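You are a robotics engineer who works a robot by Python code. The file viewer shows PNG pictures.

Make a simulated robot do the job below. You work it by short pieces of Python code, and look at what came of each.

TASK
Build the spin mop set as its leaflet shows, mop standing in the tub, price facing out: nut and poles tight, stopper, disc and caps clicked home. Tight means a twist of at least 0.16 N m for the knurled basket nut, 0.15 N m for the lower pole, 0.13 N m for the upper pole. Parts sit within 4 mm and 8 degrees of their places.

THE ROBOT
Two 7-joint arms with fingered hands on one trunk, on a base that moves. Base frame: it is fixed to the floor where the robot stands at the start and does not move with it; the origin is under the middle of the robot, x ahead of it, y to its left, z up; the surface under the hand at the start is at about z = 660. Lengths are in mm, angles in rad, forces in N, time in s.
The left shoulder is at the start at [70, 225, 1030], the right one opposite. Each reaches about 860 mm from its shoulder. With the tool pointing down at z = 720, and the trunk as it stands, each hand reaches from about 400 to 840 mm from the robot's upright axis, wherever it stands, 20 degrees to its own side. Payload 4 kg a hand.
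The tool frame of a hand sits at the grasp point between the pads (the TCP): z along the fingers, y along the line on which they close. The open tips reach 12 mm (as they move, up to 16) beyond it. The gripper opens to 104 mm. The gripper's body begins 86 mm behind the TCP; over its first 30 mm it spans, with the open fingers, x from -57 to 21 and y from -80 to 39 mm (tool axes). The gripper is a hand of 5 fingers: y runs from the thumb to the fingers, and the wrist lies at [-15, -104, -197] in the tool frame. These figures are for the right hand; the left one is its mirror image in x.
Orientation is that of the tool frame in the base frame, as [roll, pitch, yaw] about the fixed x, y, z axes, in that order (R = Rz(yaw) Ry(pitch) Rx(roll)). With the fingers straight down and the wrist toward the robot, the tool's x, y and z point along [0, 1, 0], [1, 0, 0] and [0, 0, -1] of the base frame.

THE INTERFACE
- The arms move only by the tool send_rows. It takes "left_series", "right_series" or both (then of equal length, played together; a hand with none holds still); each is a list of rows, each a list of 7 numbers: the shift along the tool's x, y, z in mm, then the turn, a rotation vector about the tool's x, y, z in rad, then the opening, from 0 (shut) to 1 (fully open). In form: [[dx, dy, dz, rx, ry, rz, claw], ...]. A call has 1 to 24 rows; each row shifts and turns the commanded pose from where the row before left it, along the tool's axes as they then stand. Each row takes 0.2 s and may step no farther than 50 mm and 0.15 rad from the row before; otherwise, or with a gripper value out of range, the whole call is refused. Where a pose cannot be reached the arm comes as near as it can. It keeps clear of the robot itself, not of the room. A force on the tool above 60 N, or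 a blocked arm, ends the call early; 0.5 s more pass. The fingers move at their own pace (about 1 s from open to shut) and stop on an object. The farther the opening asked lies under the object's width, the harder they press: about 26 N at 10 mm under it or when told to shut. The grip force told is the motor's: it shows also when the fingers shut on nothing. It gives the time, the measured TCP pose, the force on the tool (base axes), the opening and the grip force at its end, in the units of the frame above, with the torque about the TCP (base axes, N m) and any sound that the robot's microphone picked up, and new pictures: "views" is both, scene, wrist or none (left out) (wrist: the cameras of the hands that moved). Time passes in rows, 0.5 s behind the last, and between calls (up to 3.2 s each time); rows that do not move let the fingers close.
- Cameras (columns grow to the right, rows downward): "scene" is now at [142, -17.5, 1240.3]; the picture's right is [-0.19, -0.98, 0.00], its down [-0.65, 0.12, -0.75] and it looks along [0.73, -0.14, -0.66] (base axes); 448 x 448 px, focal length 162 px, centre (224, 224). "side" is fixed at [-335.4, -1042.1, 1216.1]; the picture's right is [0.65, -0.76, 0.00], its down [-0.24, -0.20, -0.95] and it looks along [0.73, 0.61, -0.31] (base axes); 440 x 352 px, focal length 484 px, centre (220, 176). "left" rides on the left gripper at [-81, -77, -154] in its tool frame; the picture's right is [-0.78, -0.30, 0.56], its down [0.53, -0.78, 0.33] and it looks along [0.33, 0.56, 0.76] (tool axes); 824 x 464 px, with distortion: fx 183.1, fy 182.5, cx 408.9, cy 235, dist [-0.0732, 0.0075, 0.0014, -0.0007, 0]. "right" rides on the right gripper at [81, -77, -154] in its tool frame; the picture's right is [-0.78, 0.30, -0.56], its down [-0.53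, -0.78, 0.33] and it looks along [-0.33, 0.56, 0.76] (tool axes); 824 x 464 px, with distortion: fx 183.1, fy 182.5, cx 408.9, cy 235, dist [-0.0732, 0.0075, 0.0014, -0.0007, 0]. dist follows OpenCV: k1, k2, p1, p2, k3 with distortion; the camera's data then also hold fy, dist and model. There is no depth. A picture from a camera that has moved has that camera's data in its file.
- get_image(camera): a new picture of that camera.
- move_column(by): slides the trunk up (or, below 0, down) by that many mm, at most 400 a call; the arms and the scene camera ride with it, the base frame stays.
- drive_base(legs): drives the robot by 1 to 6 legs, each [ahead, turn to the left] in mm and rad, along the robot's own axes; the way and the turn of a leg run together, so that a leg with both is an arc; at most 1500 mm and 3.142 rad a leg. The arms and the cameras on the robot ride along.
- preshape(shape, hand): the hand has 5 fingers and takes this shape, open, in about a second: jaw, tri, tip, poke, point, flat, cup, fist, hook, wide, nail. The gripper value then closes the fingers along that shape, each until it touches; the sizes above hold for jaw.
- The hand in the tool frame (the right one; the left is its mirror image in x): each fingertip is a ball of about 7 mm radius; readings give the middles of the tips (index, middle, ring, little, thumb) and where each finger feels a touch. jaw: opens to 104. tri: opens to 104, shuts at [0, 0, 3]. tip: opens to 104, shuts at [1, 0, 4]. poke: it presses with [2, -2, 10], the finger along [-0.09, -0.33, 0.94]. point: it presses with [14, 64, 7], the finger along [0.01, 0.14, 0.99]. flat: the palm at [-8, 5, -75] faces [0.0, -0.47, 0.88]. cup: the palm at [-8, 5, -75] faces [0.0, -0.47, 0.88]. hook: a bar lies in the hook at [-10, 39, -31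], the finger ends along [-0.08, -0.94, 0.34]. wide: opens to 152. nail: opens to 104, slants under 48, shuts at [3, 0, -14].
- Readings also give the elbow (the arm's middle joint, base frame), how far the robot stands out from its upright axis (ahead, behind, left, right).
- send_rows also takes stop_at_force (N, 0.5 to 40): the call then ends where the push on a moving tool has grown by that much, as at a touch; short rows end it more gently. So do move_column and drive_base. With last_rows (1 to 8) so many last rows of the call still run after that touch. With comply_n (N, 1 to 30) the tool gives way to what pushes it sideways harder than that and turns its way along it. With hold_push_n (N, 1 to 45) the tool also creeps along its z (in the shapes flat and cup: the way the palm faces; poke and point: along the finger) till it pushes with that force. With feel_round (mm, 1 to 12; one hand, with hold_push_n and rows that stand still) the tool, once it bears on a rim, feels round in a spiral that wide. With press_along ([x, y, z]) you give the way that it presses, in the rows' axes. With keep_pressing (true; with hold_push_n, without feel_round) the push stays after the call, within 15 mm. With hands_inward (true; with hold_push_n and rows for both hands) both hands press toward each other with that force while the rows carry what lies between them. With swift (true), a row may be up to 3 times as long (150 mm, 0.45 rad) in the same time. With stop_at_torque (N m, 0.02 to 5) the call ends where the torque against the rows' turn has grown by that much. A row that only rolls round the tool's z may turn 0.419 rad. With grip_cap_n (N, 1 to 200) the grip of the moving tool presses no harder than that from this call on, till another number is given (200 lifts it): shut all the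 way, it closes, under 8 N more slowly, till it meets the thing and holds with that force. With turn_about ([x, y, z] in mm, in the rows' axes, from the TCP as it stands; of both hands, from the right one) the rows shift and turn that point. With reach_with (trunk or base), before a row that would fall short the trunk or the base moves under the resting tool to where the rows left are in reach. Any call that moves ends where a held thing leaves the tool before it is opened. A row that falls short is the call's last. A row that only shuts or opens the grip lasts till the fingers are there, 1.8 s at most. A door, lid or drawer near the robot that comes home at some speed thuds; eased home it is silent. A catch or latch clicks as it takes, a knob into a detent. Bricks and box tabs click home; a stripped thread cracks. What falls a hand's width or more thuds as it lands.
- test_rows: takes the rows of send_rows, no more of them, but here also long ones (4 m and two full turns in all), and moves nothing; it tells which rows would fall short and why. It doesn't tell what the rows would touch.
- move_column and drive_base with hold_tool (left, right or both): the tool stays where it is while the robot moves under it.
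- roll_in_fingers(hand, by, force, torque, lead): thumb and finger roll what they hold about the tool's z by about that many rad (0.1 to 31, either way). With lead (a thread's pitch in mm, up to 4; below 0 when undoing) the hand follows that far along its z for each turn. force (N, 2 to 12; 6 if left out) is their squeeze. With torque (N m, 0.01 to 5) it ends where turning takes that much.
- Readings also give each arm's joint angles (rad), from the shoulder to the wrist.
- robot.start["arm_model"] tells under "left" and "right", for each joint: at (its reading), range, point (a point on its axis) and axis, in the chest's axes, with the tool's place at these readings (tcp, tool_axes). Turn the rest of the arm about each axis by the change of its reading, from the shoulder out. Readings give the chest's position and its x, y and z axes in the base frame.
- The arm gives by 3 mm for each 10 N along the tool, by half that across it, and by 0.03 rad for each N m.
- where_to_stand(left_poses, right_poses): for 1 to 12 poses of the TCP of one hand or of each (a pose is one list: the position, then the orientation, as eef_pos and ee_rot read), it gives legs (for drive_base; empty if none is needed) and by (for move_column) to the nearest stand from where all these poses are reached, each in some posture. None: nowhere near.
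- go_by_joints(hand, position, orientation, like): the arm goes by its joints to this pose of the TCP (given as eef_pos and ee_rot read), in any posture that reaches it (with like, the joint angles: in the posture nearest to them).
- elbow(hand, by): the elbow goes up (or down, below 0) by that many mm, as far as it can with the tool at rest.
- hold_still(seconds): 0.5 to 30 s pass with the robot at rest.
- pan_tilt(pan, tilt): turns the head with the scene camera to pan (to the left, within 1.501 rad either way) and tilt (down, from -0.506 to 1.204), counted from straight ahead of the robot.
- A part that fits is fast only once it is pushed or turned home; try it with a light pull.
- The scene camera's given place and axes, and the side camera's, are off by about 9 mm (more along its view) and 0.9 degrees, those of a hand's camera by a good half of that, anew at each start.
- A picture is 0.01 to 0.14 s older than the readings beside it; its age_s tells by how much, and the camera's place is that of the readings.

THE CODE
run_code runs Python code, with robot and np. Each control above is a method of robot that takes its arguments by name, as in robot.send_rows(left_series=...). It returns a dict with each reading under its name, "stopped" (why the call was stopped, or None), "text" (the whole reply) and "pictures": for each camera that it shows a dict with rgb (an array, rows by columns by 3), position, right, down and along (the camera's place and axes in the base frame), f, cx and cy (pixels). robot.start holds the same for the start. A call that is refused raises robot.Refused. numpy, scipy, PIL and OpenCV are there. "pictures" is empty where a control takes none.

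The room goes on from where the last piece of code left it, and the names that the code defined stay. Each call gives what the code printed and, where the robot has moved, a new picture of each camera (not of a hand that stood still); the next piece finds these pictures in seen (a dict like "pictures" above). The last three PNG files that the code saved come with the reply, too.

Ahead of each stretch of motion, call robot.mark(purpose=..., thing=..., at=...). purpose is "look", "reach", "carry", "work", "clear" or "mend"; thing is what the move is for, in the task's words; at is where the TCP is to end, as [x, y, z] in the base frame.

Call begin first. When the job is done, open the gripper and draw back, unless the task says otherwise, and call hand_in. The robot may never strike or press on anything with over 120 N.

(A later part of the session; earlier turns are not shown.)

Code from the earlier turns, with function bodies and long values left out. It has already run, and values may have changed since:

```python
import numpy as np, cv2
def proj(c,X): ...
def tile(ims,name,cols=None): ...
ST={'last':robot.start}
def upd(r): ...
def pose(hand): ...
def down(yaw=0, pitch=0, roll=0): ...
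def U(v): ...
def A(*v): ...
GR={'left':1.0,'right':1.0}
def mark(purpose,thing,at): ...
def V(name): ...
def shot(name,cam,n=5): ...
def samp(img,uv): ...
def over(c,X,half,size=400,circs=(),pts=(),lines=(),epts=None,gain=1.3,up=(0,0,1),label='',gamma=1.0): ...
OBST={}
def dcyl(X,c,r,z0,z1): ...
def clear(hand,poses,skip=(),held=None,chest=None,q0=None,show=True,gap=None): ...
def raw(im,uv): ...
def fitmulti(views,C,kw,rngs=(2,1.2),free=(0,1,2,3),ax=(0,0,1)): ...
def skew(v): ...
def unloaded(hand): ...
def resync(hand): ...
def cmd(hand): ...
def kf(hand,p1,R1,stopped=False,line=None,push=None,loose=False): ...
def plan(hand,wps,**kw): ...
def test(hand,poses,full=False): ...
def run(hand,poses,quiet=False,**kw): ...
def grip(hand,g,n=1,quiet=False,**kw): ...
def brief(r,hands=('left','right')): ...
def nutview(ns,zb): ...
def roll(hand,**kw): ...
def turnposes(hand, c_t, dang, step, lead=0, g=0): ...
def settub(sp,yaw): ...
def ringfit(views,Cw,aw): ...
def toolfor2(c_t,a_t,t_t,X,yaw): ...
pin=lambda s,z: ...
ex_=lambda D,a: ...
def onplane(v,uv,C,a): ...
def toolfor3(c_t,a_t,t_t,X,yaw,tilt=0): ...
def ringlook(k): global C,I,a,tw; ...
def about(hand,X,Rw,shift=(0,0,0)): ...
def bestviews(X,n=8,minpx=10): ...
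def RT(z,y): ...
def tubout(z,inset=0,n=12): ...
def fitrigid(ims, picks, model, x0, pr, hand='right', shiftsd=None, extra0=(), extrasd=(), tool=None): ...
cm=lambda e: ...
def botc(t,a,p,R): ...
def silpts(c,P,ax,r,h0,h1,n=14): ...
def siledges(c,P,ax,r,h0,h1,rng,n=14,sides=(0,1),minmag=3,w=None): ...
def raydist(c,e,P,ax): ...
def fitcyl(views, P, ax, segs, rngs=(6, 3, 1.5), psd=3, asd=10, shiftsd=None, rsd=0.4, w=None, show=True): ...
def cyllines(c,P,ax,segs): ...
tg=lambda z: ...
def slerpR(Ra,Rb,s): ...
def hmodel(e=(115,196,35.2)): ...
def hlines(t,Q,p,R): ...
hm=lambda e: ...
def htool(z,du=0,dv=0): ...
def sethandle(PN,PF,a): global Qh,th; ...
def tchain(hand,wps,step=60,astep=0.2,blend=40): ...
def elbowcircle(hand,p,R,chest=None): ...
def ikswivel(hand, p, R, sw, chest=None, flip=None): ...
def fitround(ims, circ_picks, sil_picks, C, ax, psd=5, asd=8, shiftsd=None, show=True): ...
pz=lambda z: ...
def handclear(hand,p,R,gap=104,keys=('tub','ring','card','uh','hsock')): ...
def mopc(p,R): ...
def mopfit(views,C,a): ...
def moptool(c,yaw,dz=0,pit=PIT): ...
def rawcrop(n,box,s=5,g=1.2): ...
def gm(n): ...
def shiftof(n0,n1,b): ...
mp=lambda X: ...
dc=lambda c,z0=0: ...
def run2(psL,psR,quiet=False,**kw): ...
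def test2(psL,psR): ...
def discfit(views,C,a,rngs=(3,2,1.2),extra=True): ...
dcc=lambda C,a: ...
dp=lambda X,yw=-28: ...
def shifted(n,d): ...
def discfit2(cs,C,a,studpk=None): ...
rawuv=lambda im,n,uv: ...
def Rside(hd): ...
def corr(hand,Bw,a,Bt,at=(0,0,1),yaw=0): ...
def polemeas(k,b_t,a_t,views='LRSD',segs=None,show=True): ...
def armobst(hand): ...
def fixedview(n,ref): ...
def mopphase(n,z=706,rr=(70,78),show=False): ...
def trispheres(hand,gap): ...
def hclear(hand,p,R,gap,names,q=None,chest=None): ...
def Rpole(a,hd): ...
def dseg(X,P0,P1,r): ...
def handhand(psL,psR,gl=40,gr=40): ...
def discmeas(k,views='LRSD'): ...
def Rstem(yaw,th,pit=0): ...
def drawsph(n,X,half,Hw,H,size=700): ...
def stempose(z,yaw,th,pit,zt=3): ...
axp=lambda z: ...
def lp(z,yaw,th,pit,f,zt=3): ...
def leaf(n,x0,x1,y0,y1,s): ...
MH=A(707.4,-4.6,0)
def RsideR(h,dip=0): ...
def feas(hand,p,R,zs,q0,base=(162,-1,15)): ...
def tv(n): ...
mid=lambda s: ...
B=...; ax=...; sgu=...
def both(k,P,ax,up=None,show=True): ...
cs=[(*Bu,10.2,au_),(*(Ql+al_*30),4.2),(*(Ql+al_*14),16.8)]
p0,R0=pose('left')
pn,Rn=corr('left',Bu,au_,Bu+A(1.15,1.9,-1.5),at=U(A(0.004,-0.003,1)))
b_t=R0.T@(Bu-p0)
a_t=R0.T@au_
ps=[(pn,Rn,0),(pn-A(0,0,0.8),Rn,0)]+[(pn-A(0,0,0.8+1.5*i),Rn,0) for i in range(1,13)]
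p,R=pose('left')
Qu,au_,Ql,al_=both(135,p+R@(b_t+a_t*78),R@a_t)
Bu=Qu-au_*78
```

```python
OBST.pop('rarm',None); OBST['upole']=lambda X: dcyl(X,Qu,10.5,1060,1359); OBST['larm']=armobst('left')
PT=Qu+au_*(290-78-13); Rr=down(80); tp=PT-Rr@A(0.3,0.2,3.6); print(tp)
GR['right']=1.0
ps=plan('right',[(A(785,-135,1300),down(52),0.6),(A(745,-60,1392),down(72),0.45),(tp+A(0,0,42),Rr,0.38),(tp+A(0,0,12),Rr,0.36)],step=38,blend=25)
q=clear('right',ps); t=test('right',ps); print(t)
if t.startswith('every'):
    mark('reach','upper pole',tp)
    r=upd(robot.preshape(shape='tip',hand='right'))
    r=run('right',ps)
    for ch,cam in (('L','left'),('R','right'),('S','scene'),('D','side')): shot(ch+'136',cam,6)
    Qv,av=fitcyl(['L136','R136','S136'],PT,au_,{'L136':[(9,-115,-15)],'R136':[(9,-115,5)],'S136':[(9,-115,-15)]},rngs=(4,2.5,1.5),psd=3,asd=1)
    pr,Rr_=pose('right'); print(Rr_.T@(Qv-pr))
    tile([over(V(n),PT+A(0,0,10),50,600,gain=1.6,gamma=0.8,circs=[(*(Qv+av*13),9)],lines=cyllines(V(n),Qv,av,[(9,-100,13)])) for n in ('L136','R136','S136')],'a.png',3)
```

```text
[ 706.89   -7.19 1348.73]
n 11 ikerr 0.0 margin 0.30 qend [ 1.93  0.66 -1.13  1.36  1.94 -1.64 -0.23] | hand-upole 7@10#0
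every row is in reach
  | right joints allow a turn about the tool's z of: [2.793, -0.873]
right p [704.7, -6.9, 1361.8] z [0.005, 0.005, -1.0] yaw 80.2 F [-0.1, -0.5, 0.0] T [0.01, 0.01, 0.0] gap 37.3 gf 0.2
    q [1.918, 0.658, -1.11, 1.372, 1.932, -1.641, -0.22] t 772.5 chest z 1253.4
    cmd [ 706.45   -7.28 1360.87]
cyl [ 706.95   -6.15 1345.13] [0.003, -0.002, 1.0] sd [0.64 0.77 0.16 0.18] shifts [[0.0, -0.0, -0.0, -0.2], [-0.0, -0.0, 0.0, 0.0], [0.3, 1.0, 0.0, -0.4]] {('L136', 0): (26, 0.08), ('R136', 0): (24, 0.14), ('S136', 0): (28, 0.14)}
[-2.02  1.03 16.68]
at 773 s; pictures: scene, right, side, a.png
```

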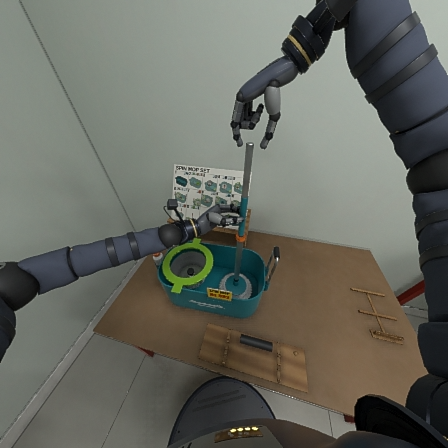

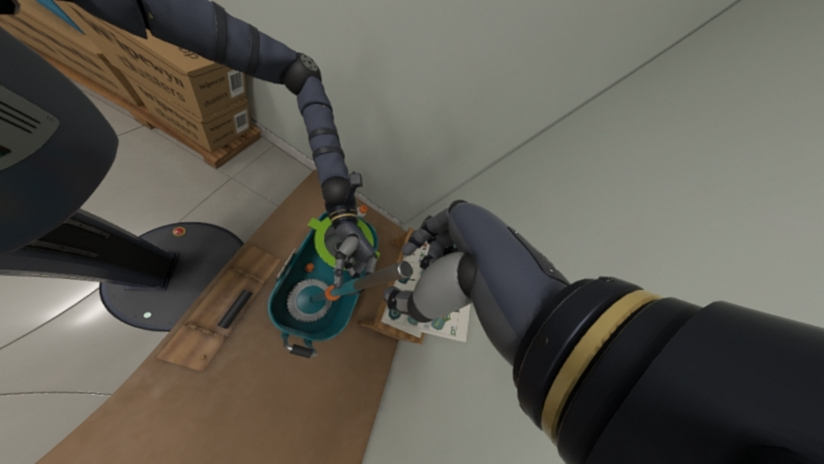

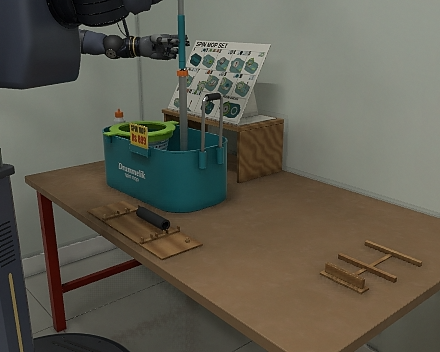

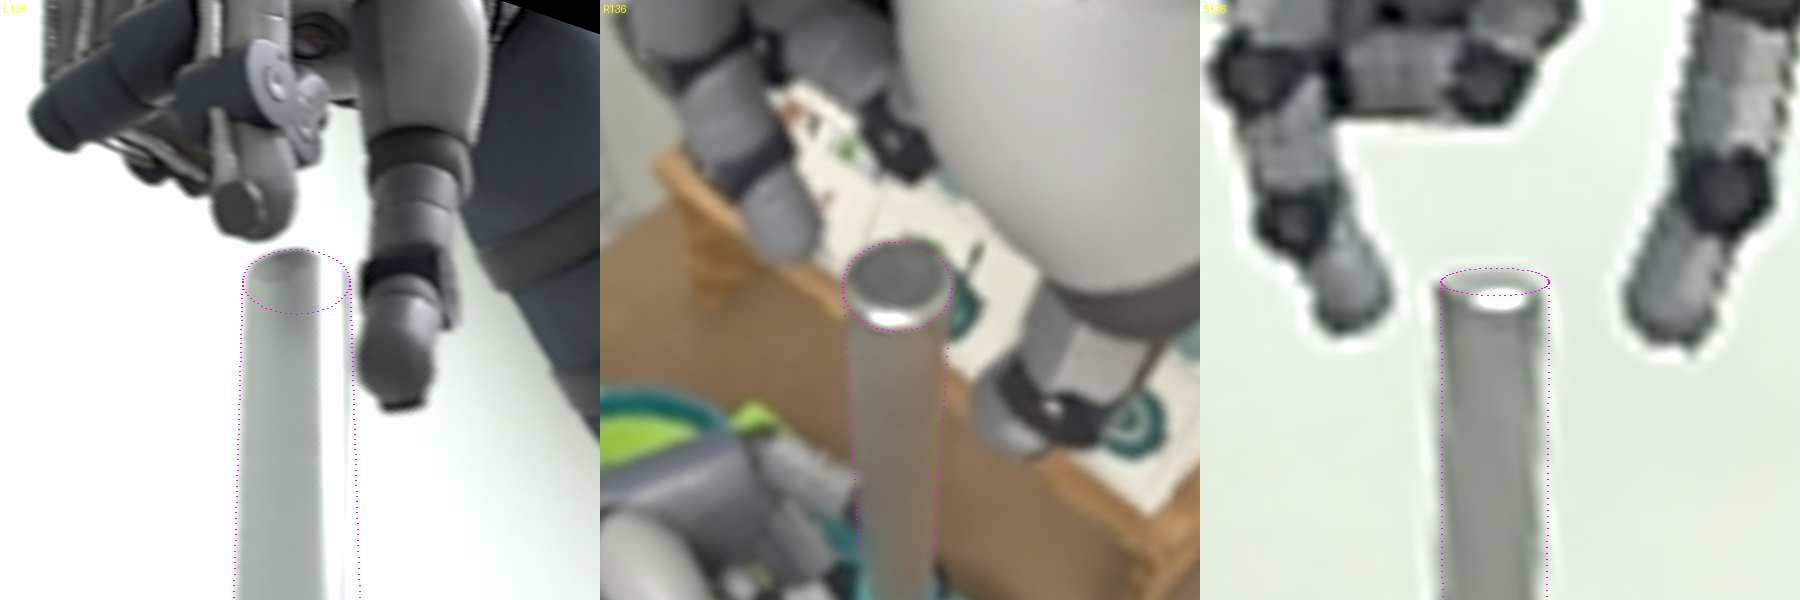

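```python
pc,Rc=cmd('right'); tp=pc+Rc@A(-2.0,1.0,12.5)
mark('reach','upper pole',tp)
r=run('right',[(pc+Rc@A(-1.5,0.8,7),Rc,0.31),(tp,Rc,0.26)],quiet=True)
r=run('right',[(tp,Rc,0),(tp,Rc,0)],grip_cap_n=8); print(r['right_fingertips'])
pl,Rl0=cmd('left'); p,R=pose('left')
Rs=Rside(-96); tl=(Qu+au_*107)-Rs@A(0,0,3.5)+(pl-p)*0.5; print(tl)
mark('work','upper pole',tl)
r=grip('left',0.255,1,quiet=True)
ps=plan('left',[(tl-A(0,0,20),Rs,0.255),(tl,Rs,0.2)],step=30,blend=5); print(test('left',ps))
r=run('left',ps); print(r['left_fingertips']); brief(r,('right',))
for ch,cam in (('L','left'),('R','right'),('S','scene'),('D','side')): shot(ch+'137',cam,6)
tile([over(V(n),A(707,-6,1300),100,600,gain=1.6,gamma=0.8) for n in ('L137','R137','S137')],'a.png',3)
```

```text
| right joints allow a turn about the tool's z of: [2.793, -0.873]
right p [707.3, -6.1, 1348.0] z [0.003, 0.005, -1.0] yaw 80.2 F [-0.3, 0.9, 1.5] T [0.04, 0.01, 0.03] gap 11.8 gf 3.1
    q [1.89, 0.67, -1.112, 1.396, 1.922, -1.62, -0.223] t 774.4 chest z 1253.4 touch [[0.5, 8.4, 5.1], None, None, None, [-0.2, -8.7, 4.0]]
    cmd [ 708.25   -6.56 1348.28]
[[-0.1, 15.4, 5.3], [-8.8, -4.1, -47.7], [-24.6, -6.8, -56.5], [-35.3, -8.0, -61.8], [0.2, -15.1, 3.3]]
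[ 706.76   -3.26 1253.13]
every row is in reach
  | left joints allow a turn about the tool's z of: [2.269, -0.524]
left p [707.6, -2.9, 1255.2] z [-0.103, -0.995, 0.002] yaw -5.9 F [0.9, -0.3, -1.6] T [-0.03, -0.01, 0.0] gap 20.7 gf 5.3
    q [1.613, 0.478, -1.67, 1.693, 0.857, 0.115, 2.311] t 777.4 chest z 1253.3 touch [[-7.8, 9.9, 2.5], [8.9, 9.4, 3.0], None, None, [-0.3, -6.6, 1.4]]
    cmd [ 706.86   -3.2  1253.42]
[[-7.0, 15.9, 3.9], [9.7, 16.3, 3.6], [24.9, -7.0, -56.4], [35.7, -8.0, -62.6], [-0.5, -13.6, 2.3]]
  | left joints allow a turn about the tool's z of: [2.269, -0.524]
right p [708.4, -6.0, 1348.4] z [0.003, 0.005, -1.0] yaw 80.2 F [-0.9, 0.1, 1.4] T [0.02, -0.01, 0.01] gap 11.9 gf 7.9
    q [1.89, 0.67, -1.11, 1.396, 1.922, -1.62, -0.223] t 777.4 chest z 1253.3 touch [[0.0, 8.2, 3.9], None, None, None, [1.2, -9.2, 2.6]]
at 777 s; pictures: scene, right, left, side, a.png
```

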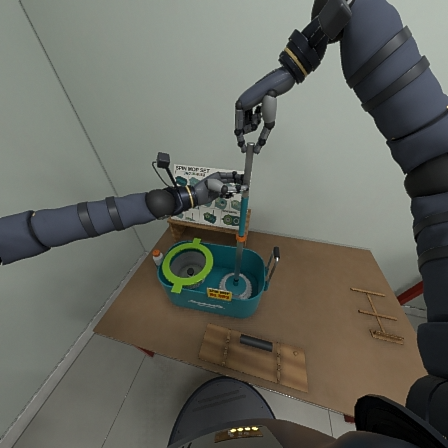

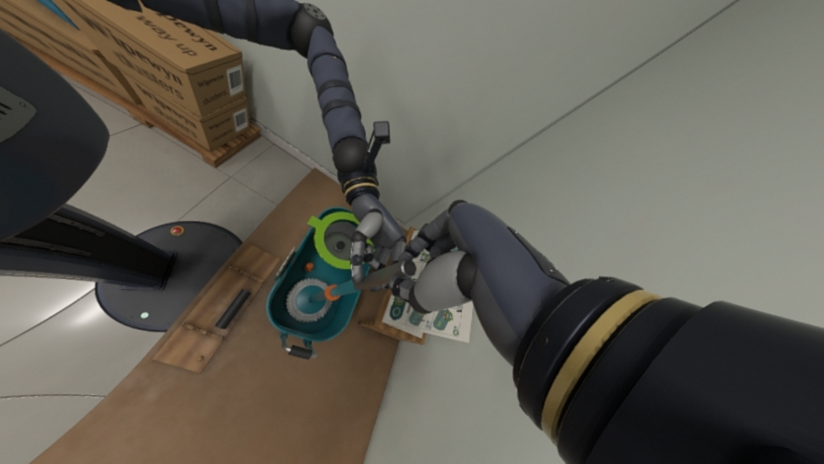

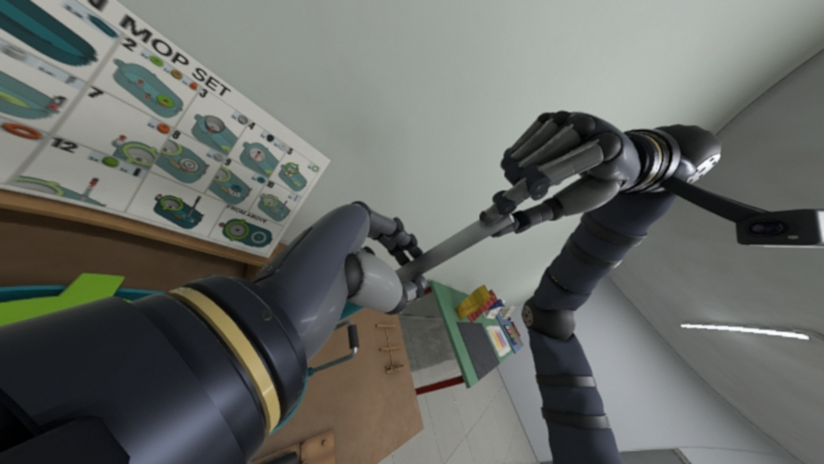

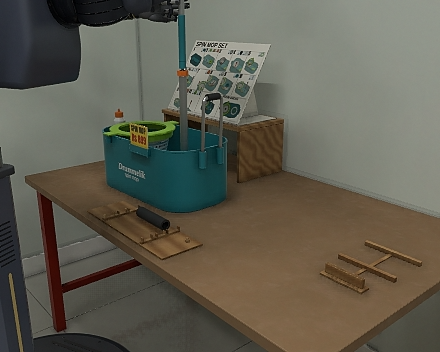

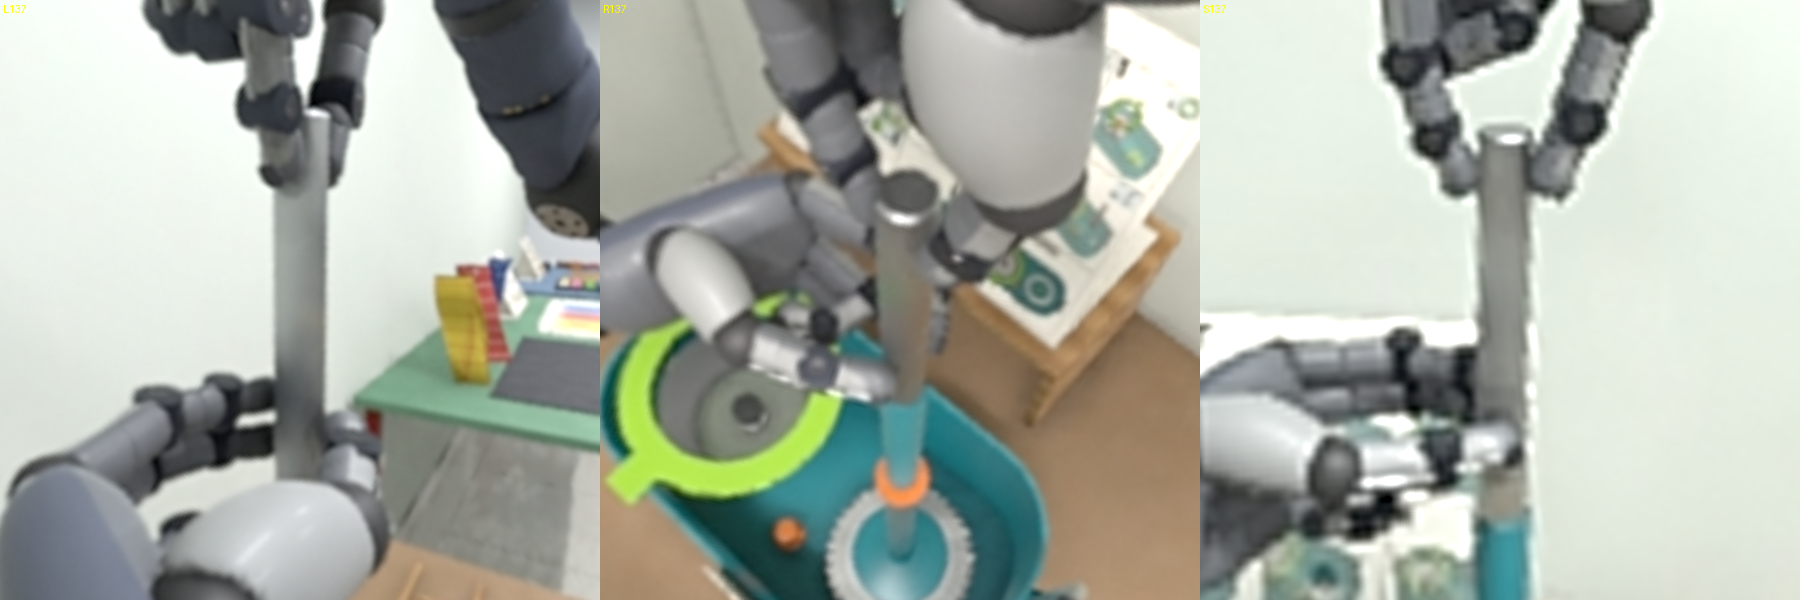

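```python
r=grip('left',0.23,2); print(r['left_fingertips'])
shot('L138','left',6); shot('D138','side',6)
if 'left_touch' not in r or r['left_grasp_force']<1:
    mark('work','upper pole',cmd('right')[0]-A(0,0,1))
    r=roll('right',by=6.28,force=6,torque=0.06,lead=1.1)
    for ch,cam in (('L','left'),('R','right'),('S','scene'),('D','side')): shot(ch+'139',cam,6)
    ims=[over(fixedview(n,'L138'),A(707,-6,1352),25,450,gain=1.5,gamma=0.8,circs=[(707,-6,1358,9),(707,-6,1353,9)]) for n in ('L138','L139')]
    ims+=[over(V(n),MH+A(0,0,1072),25,450,gain=1.7,gamma=0.8) for n in ('D138','D139')]
    tile(ims,'a.png',4)
```

```text
| left joints allow a turn about the tool's z of: [2.269, -0.524]
left p [706.4, -4.7, 1255.5] z [-0.103, -0.995, 0.002] yaw -5.9 F [-0.7, -0.2, 0.5] T [0.01, 0.0, -0.01] gap 22.6 gf 0.0
    q [1.611, 0.478, -1.669, 1.693, 0.857, 0.115, 2.309] t 778.3 chest z 1253.4 mean force [0.39, 0.46, -0.84]
    cmd [ 706.73   -3.59 1254.08]
[[-9.4, 18.0, 4.0], [8.9, 17.9, 2.9], [24.9, -7.0, -56.4], [36.7, -8.3, -63.3], [-0.1, -14.6, 1.7]]
  | fingers rolled: 6.266
  | strokes: 9
right p [707.3, -5.7, 1347.7] z [0.003, 0.003, -1.0] yaw 80.2 F [-0.4, 0.3, 0.6] T [0.01, -0.02, 0.01] gap 18.5 gf 0.0
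    q [1.887, 0.67, -1.112, 1.398, 1.92, -1.618, -0.223] t 796.8 chest z 1253.4
[[6.6, 16.9, 5.2], [-8.1, -3.2, -51.5], [-25.0, -6.5, -58.8], [-37.0, -6.5, -65.4], [-5.9, -16.3, 2.5]]
at 797 s; pictures: scene, right, left, side, a.png
```

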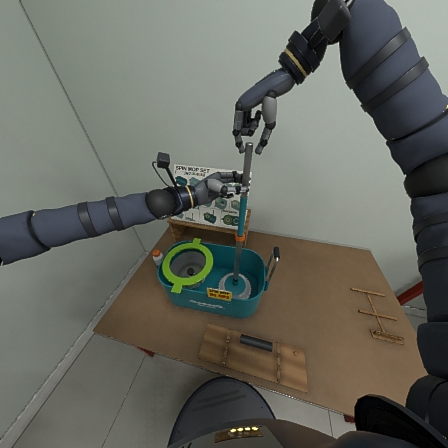

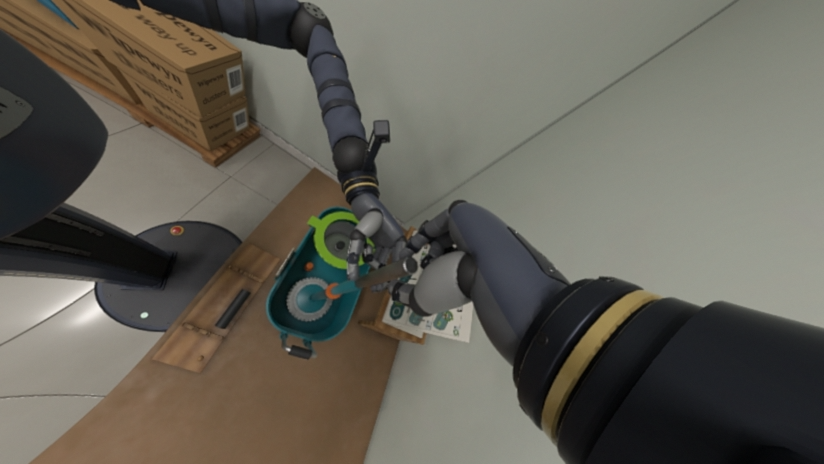

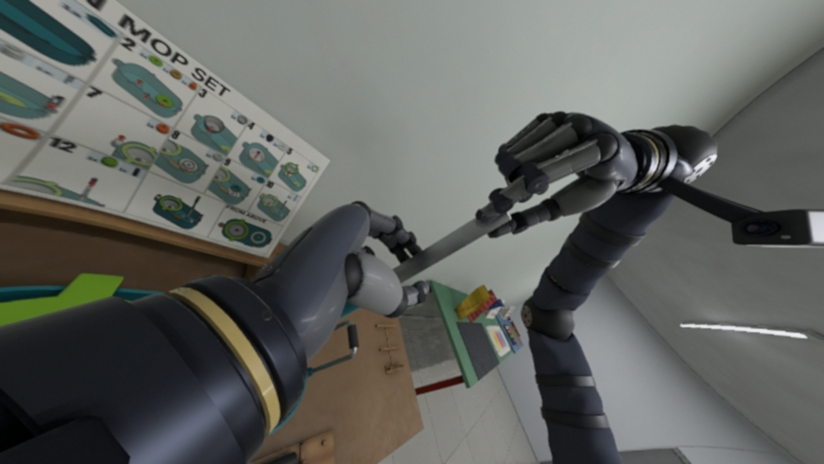

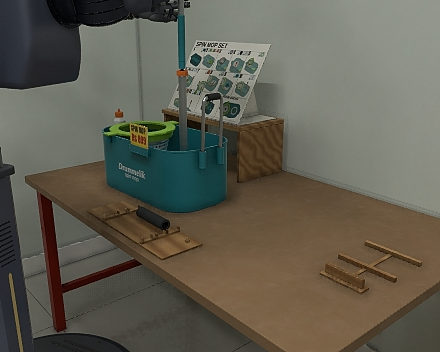

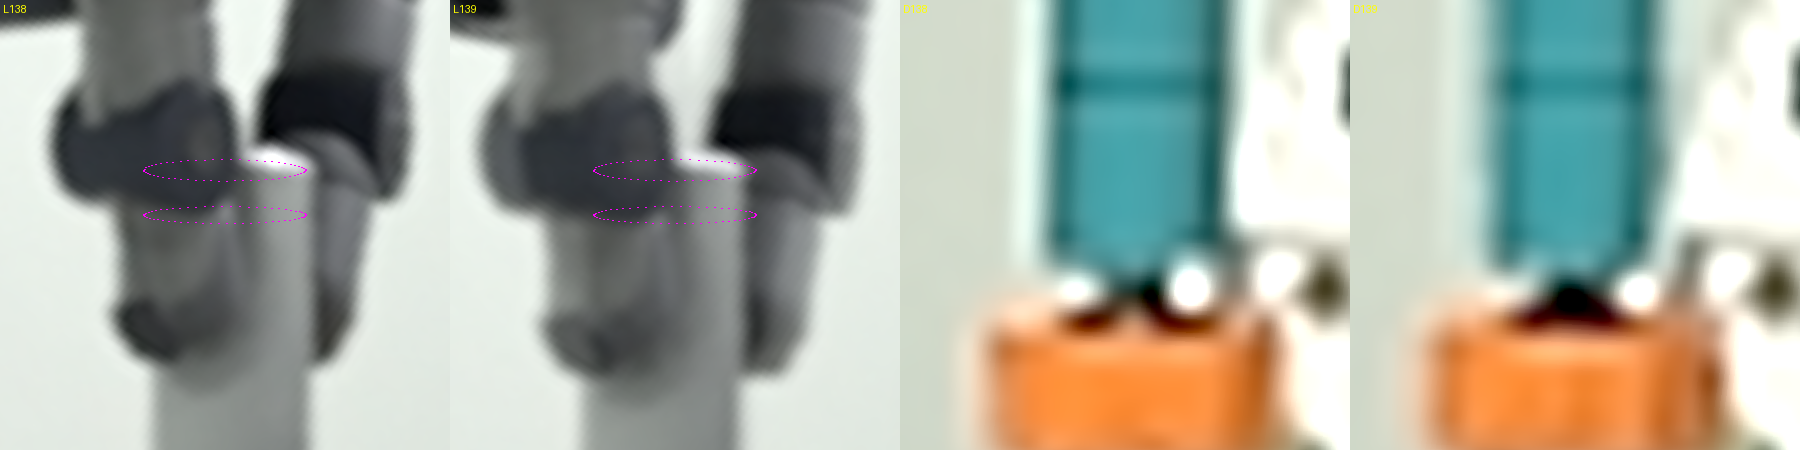

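```python
def prof(c,P,ax,h0,h1,ch=None,wid=4):
    hs=np.arange(h0,h1,0.1); side=U(np.cross(ax,P-c['position'])); toward=U(np.cross(side,ax))
    X=P+hs[:,None,None]*ax+np.linspace(-wid,wid,9)[None,:,None]*side
    uv=proj(c,X.reshape(-1,3)).reshape(len(hs),9,2); return hs,samp(np.asarray(c['rgb'],np.float32),uv).mean(1)
def edgeh(c,P,ax,h0,h1,w,wid=4):
    hs,v=prof(c,P,ax,h0,h1,wid=wid); g=np.gradient(v@np.array(w,float)); g=np.clip(g,0,None)**2; return float((hs*g).sum()/g.sum())
for k in (135,136,137,139):
    c=V('S%d'%k)
    Qv,av=fitcyl(['S%d'%k,'D%d'%k],A(707,-5,1150),A(0,0,1),{'S%d'%k:[(10.2,-60,-10)],'D%d'%k:[(10.2,-70,-30)]},rngs=(4,2,1.5),psd=4,asd=0.5,show=False)
    Ql_,al2=fitcyl(['S%d'%k,'D%d'%k],A(707,-5,1040),A(0,0,1),{'S%d'%k:[(12,-200,-40)],'D%d'%k:[(12,-170,-10)]},rngs=(4,2,1.5),psd=4,asd=1,show=False)
    print(k,Qv,Ql_,al2,'D foot %.2f'%edgeh(V('D%d'%k),A(Qv[0],Qv[1],0),A(0,0,1),1064,1078,(-1,0,1),wid=8))
for n in ('R136','R137','R139'): print(n,mopphase(n,712,(74,80)))
ims=[over(V(n),A(707,-5,720),100,500,gain=1.9,gamma=0.8) for n in ('R137','R139')]+[over(V(n),A(707,-5,1065),30,500,gain=1.6,gamma=0.8) for n in ('R137','R139','S137','S139')]
tile(ims,'a.png',2)
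```

```text
135 [ 708.14   -4.93 1150.  ] [ 707.27   -5.39 1040.  ] [ 0. -0.  1.] D foot 1066.35
136 [ 707.97   -4.59 1150.  ] [ 707.4    -5.36 1040.  ] [ 0. -0.  1.] D foot 1066.35
137 [ 708.36   -5.95 1150.  ] [ 707.13   -6.3  1040.  ] [ 0.   -0.01  1.  ] D foot 1066.31
139 [ 708.09   -3.49 1150.  ] [ 707.88   -3.71 1040.  ] [ 0.01 -0.01  1.  ] D foot 1066.29
R136 (array([707. ,  -5.6]), np.int64(23), 2.3, 3.43)
R137 (array([708. ,  -5.6]), np.int64(20), 2.9, 14.77)
R139 (array([706.5,  -2.5]), np.int64(37), 2.9, 5.15)
at 797 s; pictures: a.png
```

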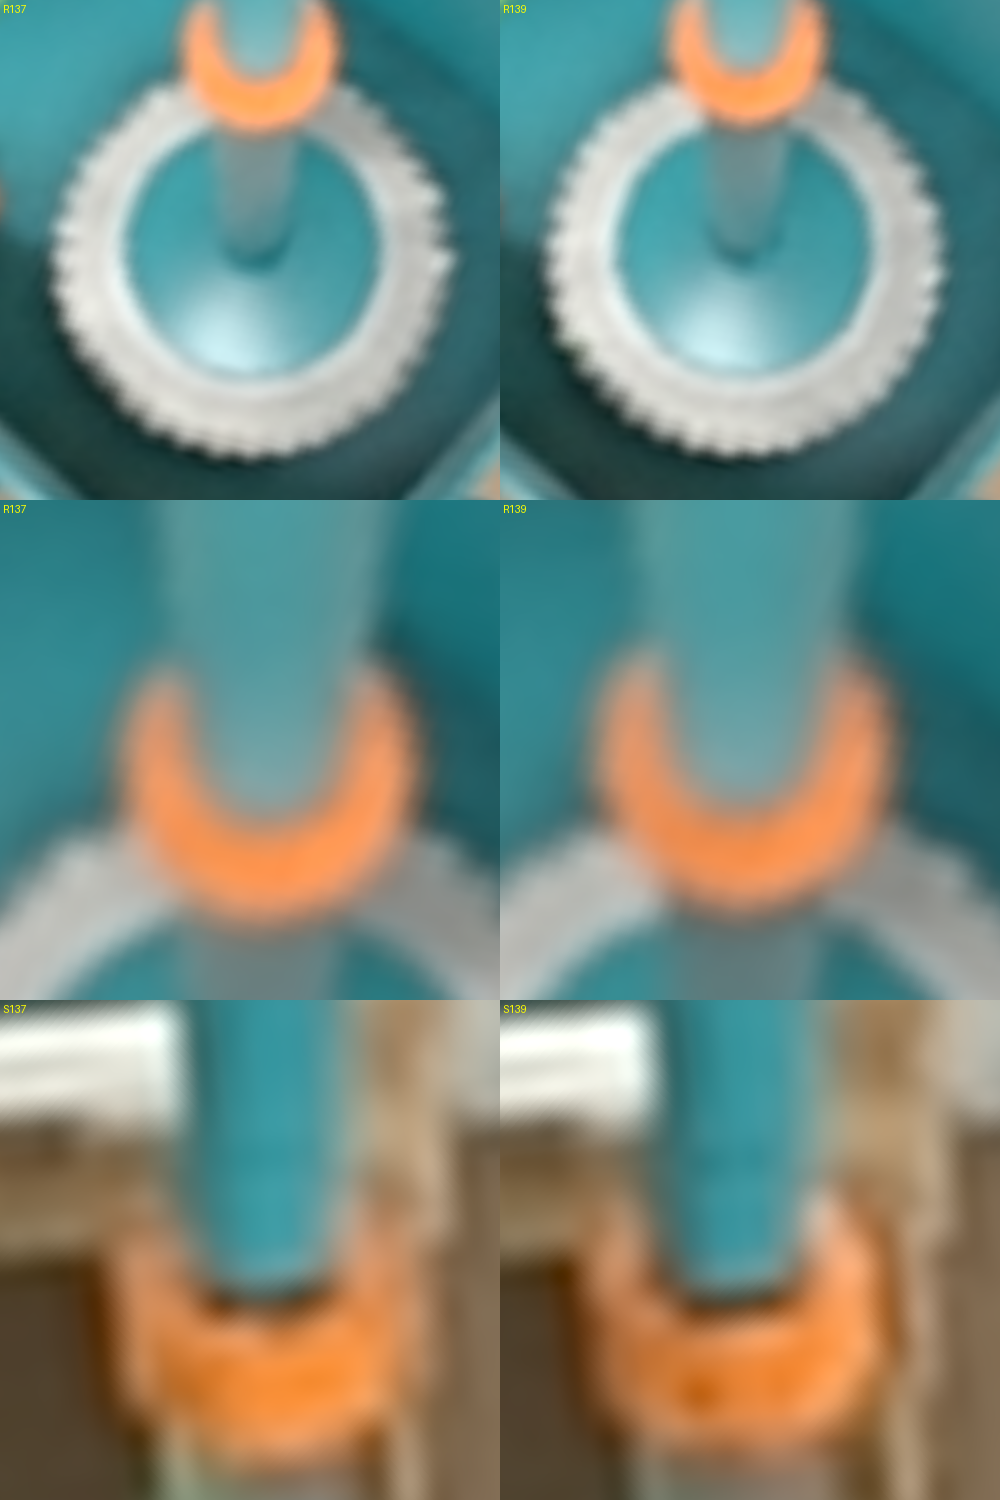

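```python
mark('work','upper pole',cmd('right')[0]-A(0,0,2))
r=roll('right',by=12.5,force=6,torque=0.06,lead=0.9)
for ch,cam in (('L','left'),('R','right'),('S','scene'),('D','side')): shot(ch+'140',cam,6)
ims=[over(fixedview(n,'L138'),A(707,-6,1352),25,450,gain=1.5,gamma=0.8,circs=[(707,-6,1358,9),(707,-6,1353,9)]) for n in ('L139','L140')]
ims+=[over(V(n),MH+A(0,0,1072),25,450,gain=1.7,gamma=0.8) for n in ('D139','D140')]
tile(ims,'a.png',4)
```

```text
| fingers rolled: 12.497
  | strokes: 20
right p [708.9, -6.2, 1345.2] z [0.003, 0.003, -1.0] yaw 80.2 F [-0.2, 0.5, 0.1] T [-0.01, 0.03, -0.02] gap 14.4 gf 0.1
    q [1.885, 0.674, -1.112, 1.403, 1.918, -1.616, -0.223] t 839.0 chest z 1253.4 mean force [-0.15, 0.25, 0.2]
[[7.1, 16.5, 4.8], [-8.2, -3.4, -50.0], [-24.3, -5.8, -57.8], [-37.8, -7.0, -65.0], [-7.2, -17.6, 3.7]]
at 839 s; pictures: scene, side, a.png
```

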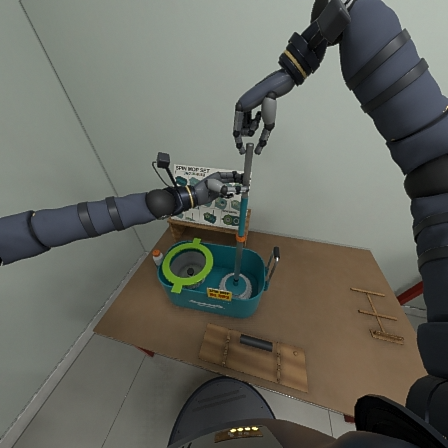

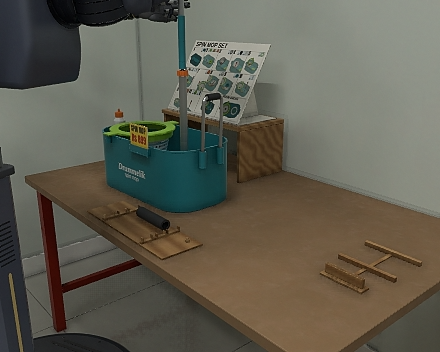

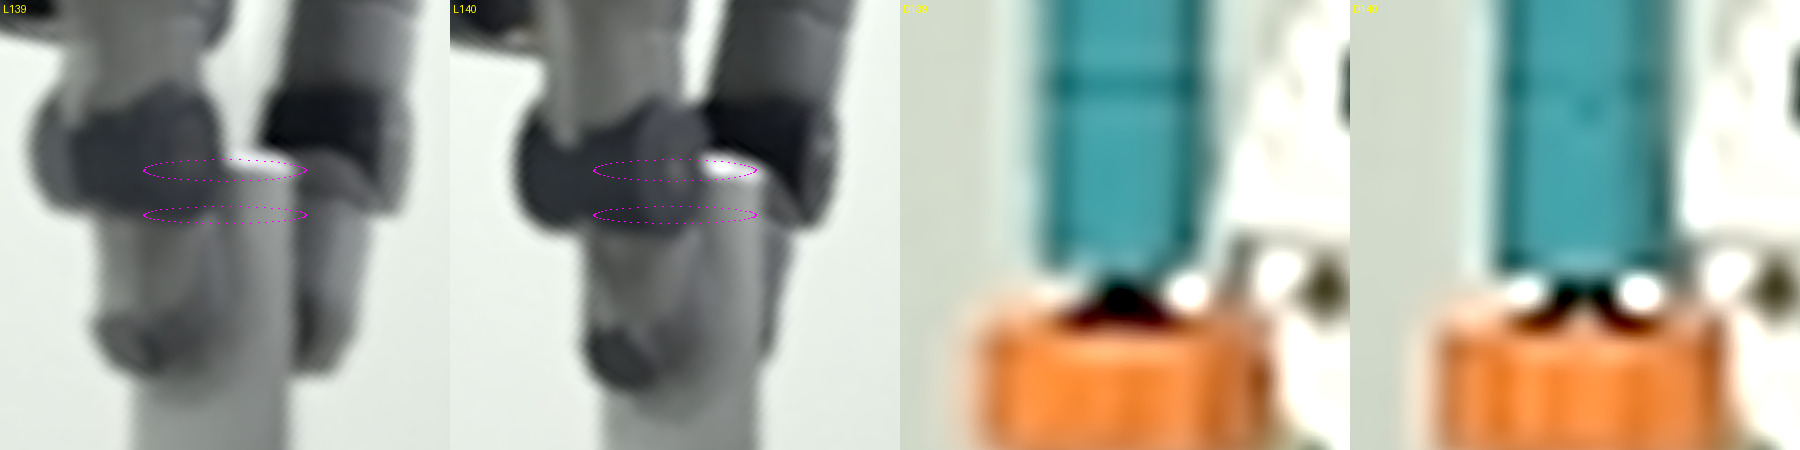

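```python
Qa,aa=fitcyl(['S140','D140','R140'],A(707,-5,1000),A(0,0,1),{'S140':[(12,-160,0)],'D140':[(12,-130,35)],'R140':[(12,-200,-100)]},rngs=(4,2,1.5),psd=4,asd=0.7)
Qb,ab=fitcyl(['S140','D140','R140','L140'],A(707,-5,1200),A(0,0,1),{'S140':[(10.2,-110,10),(9,80,125)],'D140':[(10.2,-120,10)],'R140':[(9,80,130)],'L140':[(9,85,125)]},rngs=(4,2,1.5),psd=4,asd=0.7)
Rs=Rside(-96); tl=Qa-Rs@A(0,0.3,3.3); pl,Rl0=cmd('left')
ps=plan('left',[(pl-A(0,0,40),Rs,0.36),(tl+A(0,0,130),Rs,0.5),(tl+A(0,0,15),Rs,0.5),(tl,Rs,0.36)],step=36,blend=5)
t=test('left',ps); print(t)
if t.startswith('every'):
    mark('reach','lower pole',tl)
    r=run('left',ps)
    for ch,cam in (('L','left'),('R','right'),('S','scene'),('D','side')): shot(ch+'141',cam,6)
    Qa,aa=fitcyl(['S141','D141','L141'],Qa,A(0,0,1),{'S141':[(12,-160,-50)],'D141':[(12,-130,-30)],'L141':[(12,22,42),(10.2,75,210)]},rngs=(3,2,1.5),psd=2,asd=0.7)
    p,R=pose('left'); print(R.T@(Qa-p))
    tile([over(V('L141'),MH+A(0,0,1062),35,600,gain=1.6,gamma=0.8)],'a.png')
```

```text
cyl [ 707.82   -6.22 1000.  ] [0.001, -0.007, 1.0] sd [1.72 1.86 0.35 0.36] shifts [[-0.4, 0.5, 0.0, 0.3], [-0.3, 0.3, 0.0, -0.0], [0.1, -0.1, -0.0, -0.1]] {('S140', 0): (28, 0.16), ('D140', 0): (25, 0.19), ('R140', 0): (28, 0.13)}
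cyl [ 707.51   -6.79 1200.  ] [-0.003, -0.004, 1.0] sd [0.78 0.8  0.28 0.15] shifts [[0.3, 1.3, 0.0, -0.3], [-0.3, 0.3, 0.0, -0.0], [0.0, -0.2, -0.0, 0.1], [-0.0, -0.0, -0.0, -0.2]] {('S140', 0): (25, 0.11), ('S140', 1): (27, 0.09), ('D140', 0): (28, 0.15), ('R140', 0): (25, 0.17), ('L140', 0): (28, 0.02)}
every row is in reach
  | left joints allow a turn about the tool's z of: [1.047, -0.873]
left p [707.9, -3.7, 1000.1] z [-0.103, -0.995, 0.002] yaw -5.9 F [-0.3, -0.2, -0.1] T [0.0, -0.02, -0.02] gap 39.2 gf 8.0
    q [1.101, 0.347, -1.717, 1.319, 0.686, 0.442, 2.037] t 841.5 chest z 1253.4
    cmd [ 707.89   -3.   1000.01]
cyl [ 706.48   -5.99 1000.  ] [-0.003, 0.003, 1.0] sd [0.97 1.2  0.22 0.3 ] shifts [[-0.3, 1.7, -0.0, 0.1], [-0.3, 0.3, -0.0, -0.1], [-0.1, -0.1, -0.0, -0.3]] {('S141', 0): (28, 0.34), ('D141', 0): (26, 0.12), ('L141', 0): (28, 0.07), ('L141', 1): (28, 0.05)}
[ 0.1  -1.17  2.43]
at 841 s; pictures: scene, left, side, a.png
```

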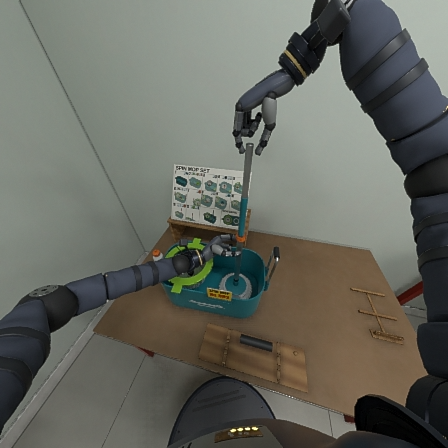

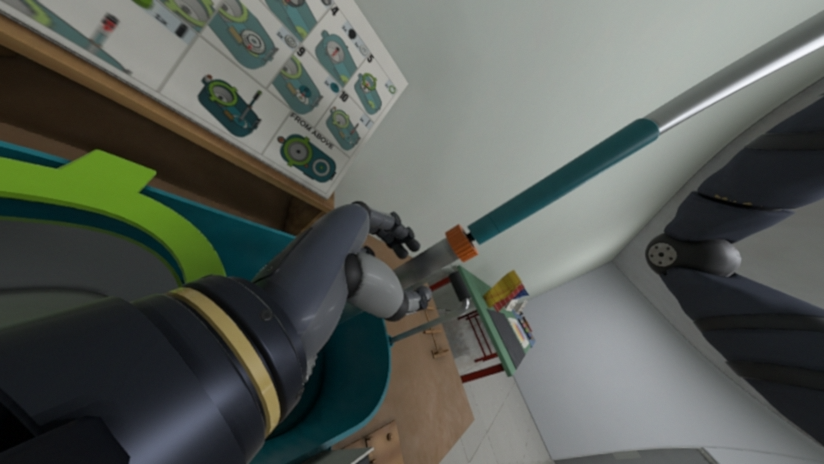

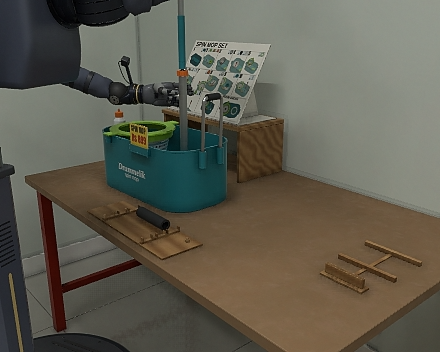

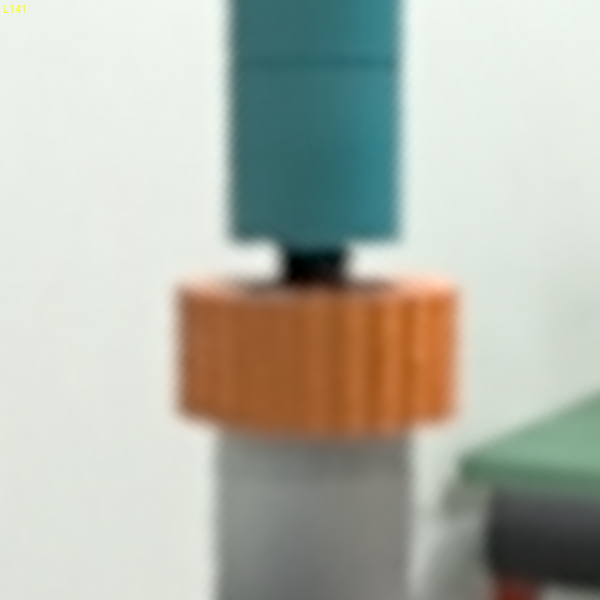

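```python
pc,Rc=cmd('left'); tl=pc+Rc@A(0,-1.2,-0.9)
mark('work','lower pole',tl)
r=run('left',[(tl,Rc,0.28),(tl,Rc,0)],grip_cap_n=8,quiet=True)
r=grip('left',0,2); print(r['left_fingertips'])
r=grip('left',0,3,grip_cap_n=22); print(r['left_fingertips'])
for ch,cam in (('L','left'),('R','right'),('S','scene'),('D','side')): shot(ch+'142',cam,6)
Qb,ab=fitcyl(['S142','R142','L142'],A(707,-6,1340),A(0,0,1),{'S142':[(9,-100,-15)],'R142':[(9,-100,-15)],'L142':[(10.2,-260,-130),(9,-110,-70)]},rngs=(4,2,1.5),psd=4,asd=0.7)
p,R=pose('right'); print(R.T@(Qb-p), ST['last']['right_fingertips'])
tile([over(V('L142'),MH+A(0,0,1062),35,600,gain=1.6,gamma=0.8),over(V('R142'),MH+A(0,0,1345),40,600,gain=1.6,gamma=0.8),over(V('S142'),MH+A(0,0,1345),40,600,gain=1.6,gamma=0.8)],'a.png')
```

```text
| left joints allow a turn about the tool's z of: [1.047, -0.873]
left p [707.4, -2.5, 999.8] z [-0.103, -0.995, 0.002] yaw -5.9 F [1.8, -0.4, 0.9] T [0.0, -0.04, -0.02] gap 20.4 gf 7.5
    q [1.1, 0.354, -1.714, 1.33, 0.686, 0.44, 2.035] t 843.9 chest z 1253.4 mean force [0.92, -0.1, 0.62] touch [[-7.0, 12.2, 4.3], [9.3, 12.0, 3.3], None, None, [-0.1, -12.8, 3.8]]
    cmd [707.03  -2.2  999.9 ]
[[-8.5, 17.4, 3.9], [10.2, 17.2, 3.5], [25.1, -5.3, -64.0], [36.8, -6.2, -68.7], [0.7, -17.1, 3.1]]
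  | left joints allow a turn about the tool's z of: [1.047, -0.873]
left p [707.3, -2.5, 999.4] z [-0.103, -0.995, 0.002] yaw -5.9 F [0.4, 0.7, -0.2] T [-0.02, 0.02, 0.06] gap 18.3 gf 22.2
    q [1.1, 0.354, -1.714, 1.33, 0.686, 0.438, 2.033] t 844.8 chest z 1253.3 mean force [0.94, -0.25, 1.12] touch [[-8.8, 11.9, 3.6], [8.2, 11.6, 3.1], None, None, [0.4, -12.4, 2.7]]
    cmd [707.08  -2.26 999.81]
[[-8.5, 16.6, 3.5], [8.0, 17.1, 3.7], [24.8, -4.3, -64.7], [36.8, -5.9, -70.6], [0.6, -16.2, 2.5]]
cyl [ 707.19   -8.7  1340.  ] [0.007, -0.026, 1.0] sd [0.62 0.77 0.1  0.14] shifts [[0.3, 2.0, 0.0, -0.3], [-0.7, 1.0, 0.0, 0.1], [-0.8, -0.1, 0.0, -0.5]] {('S142', 0): (28, 0.17), ('R142', 0): (22, 0.3), ('L142', 0): (28, 0.95), ('L142', 1): (20, 8.49)}
[ 1.28 -2.68  5.18] [[0.1, 17.6, 5.0], [-9.4, -4.2, -47.6], [-25.3, -6.4, -55.3], [-36.8, -8.2, -61.5], [-0.1, -19.4, 3.0]]
at 845 s; pictures: scene, left, side, a.png
```

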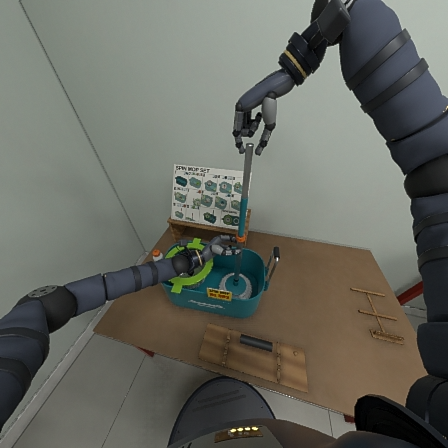

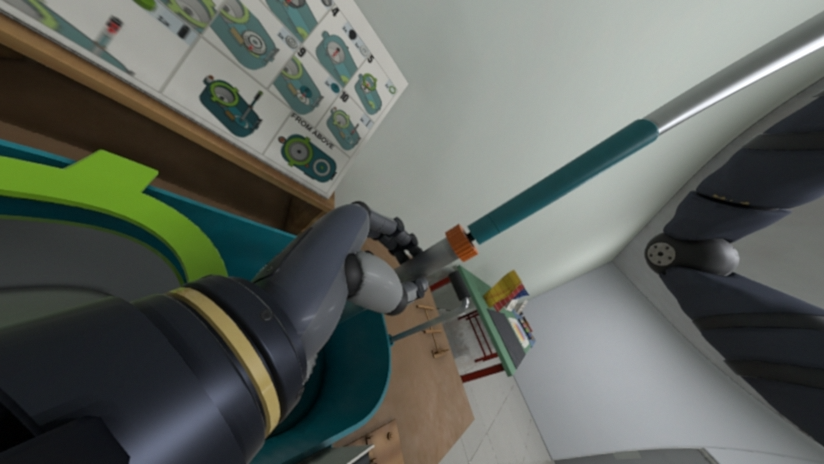

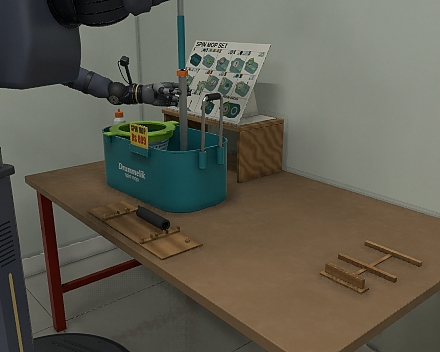

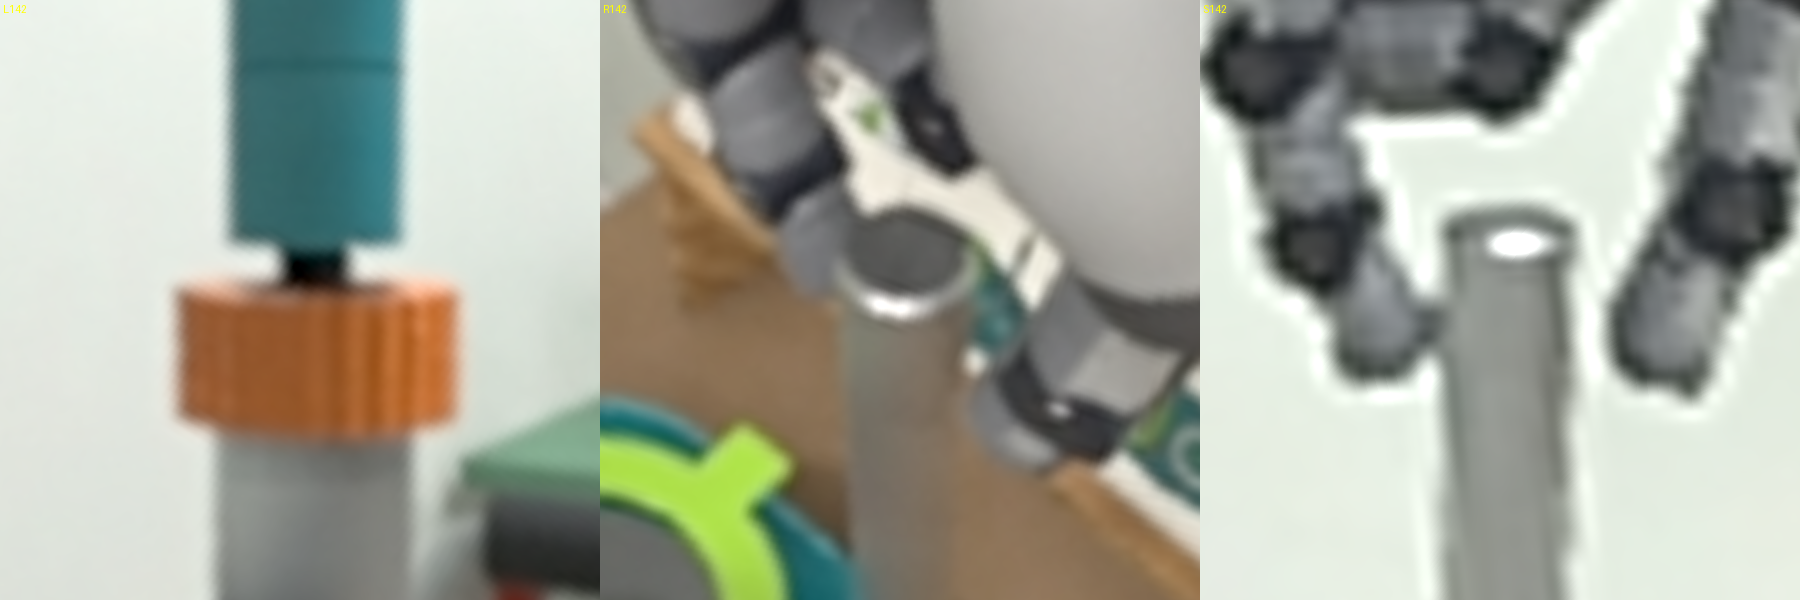

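```python
mark('work','upper pole',cmd('right')[0]-A(0,0,2))
r=roll('right',by=12.5,force=7,torque=0.09,lead=0.8); brief(r,('left',))
for ch,cam in (('L','left'),('R','right'),('S','scene'),('D','side')): shot(ch+'143',cam,6)
tile([over(fixedview(n,'L142'),MH+A(0,0,1062),25,450,gain=1.6,gamma=0.8) for n in ('L142','L143')]+[over(V('R143'),MH+A(0,0,1345),40,450,gain=1.6,gamma=0.8),over(V('S143'),MH+A(0,0,1345),40,450,gain=1.6,gamma=0.8)],'a.png')
```

```text
| fingers rolled: 12.462
  | strokes: 17
right p [707.9, -5.8, 1343.7] z [0.003, 0.003, -1.0] yaw 80.2 F [0.5, -0.3, -0.2] T [-0.01, 0.0, 0.0] gap 19.7 gf 0.0
    q [1.88, 0.675, -1.11, 1.41, 1.918, -1.613, -0.22] t 881.6 chest z 1253.4 mean force [0.45, 0.44, 0.15]
[[6.9, 16.7, 4.8], [-8.8, -3.0, -50.6], [-25.1, -5.6, -59.6], [-35.4, -6.8, -64.5], [-4.0, -18.5, 3.0]]
  | fingers rolled: 12.462
  | strokes: 17
left p [707.1, -2.2, 999.7] z [-0.103, -0.995, 0.002] yaw -5.9 F [0.0, 0.8, 0.9] T [0.02, -0.02, 0.01] gap 16.9 gf 21.9
    q [1.1, 0.354, -1.716, 1.33, 0.686, 0.438, 2.035] t 881.6 chest z 1253.4 mean force [-0.84, -0.98, 0.01] touch [[-9.3, 12.4, 4.6], [9.9, 11.6, 3.3], None, None, [0.2, -11.4, 2.7]]
at 882 s; pictures: scene, side, a.png
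```

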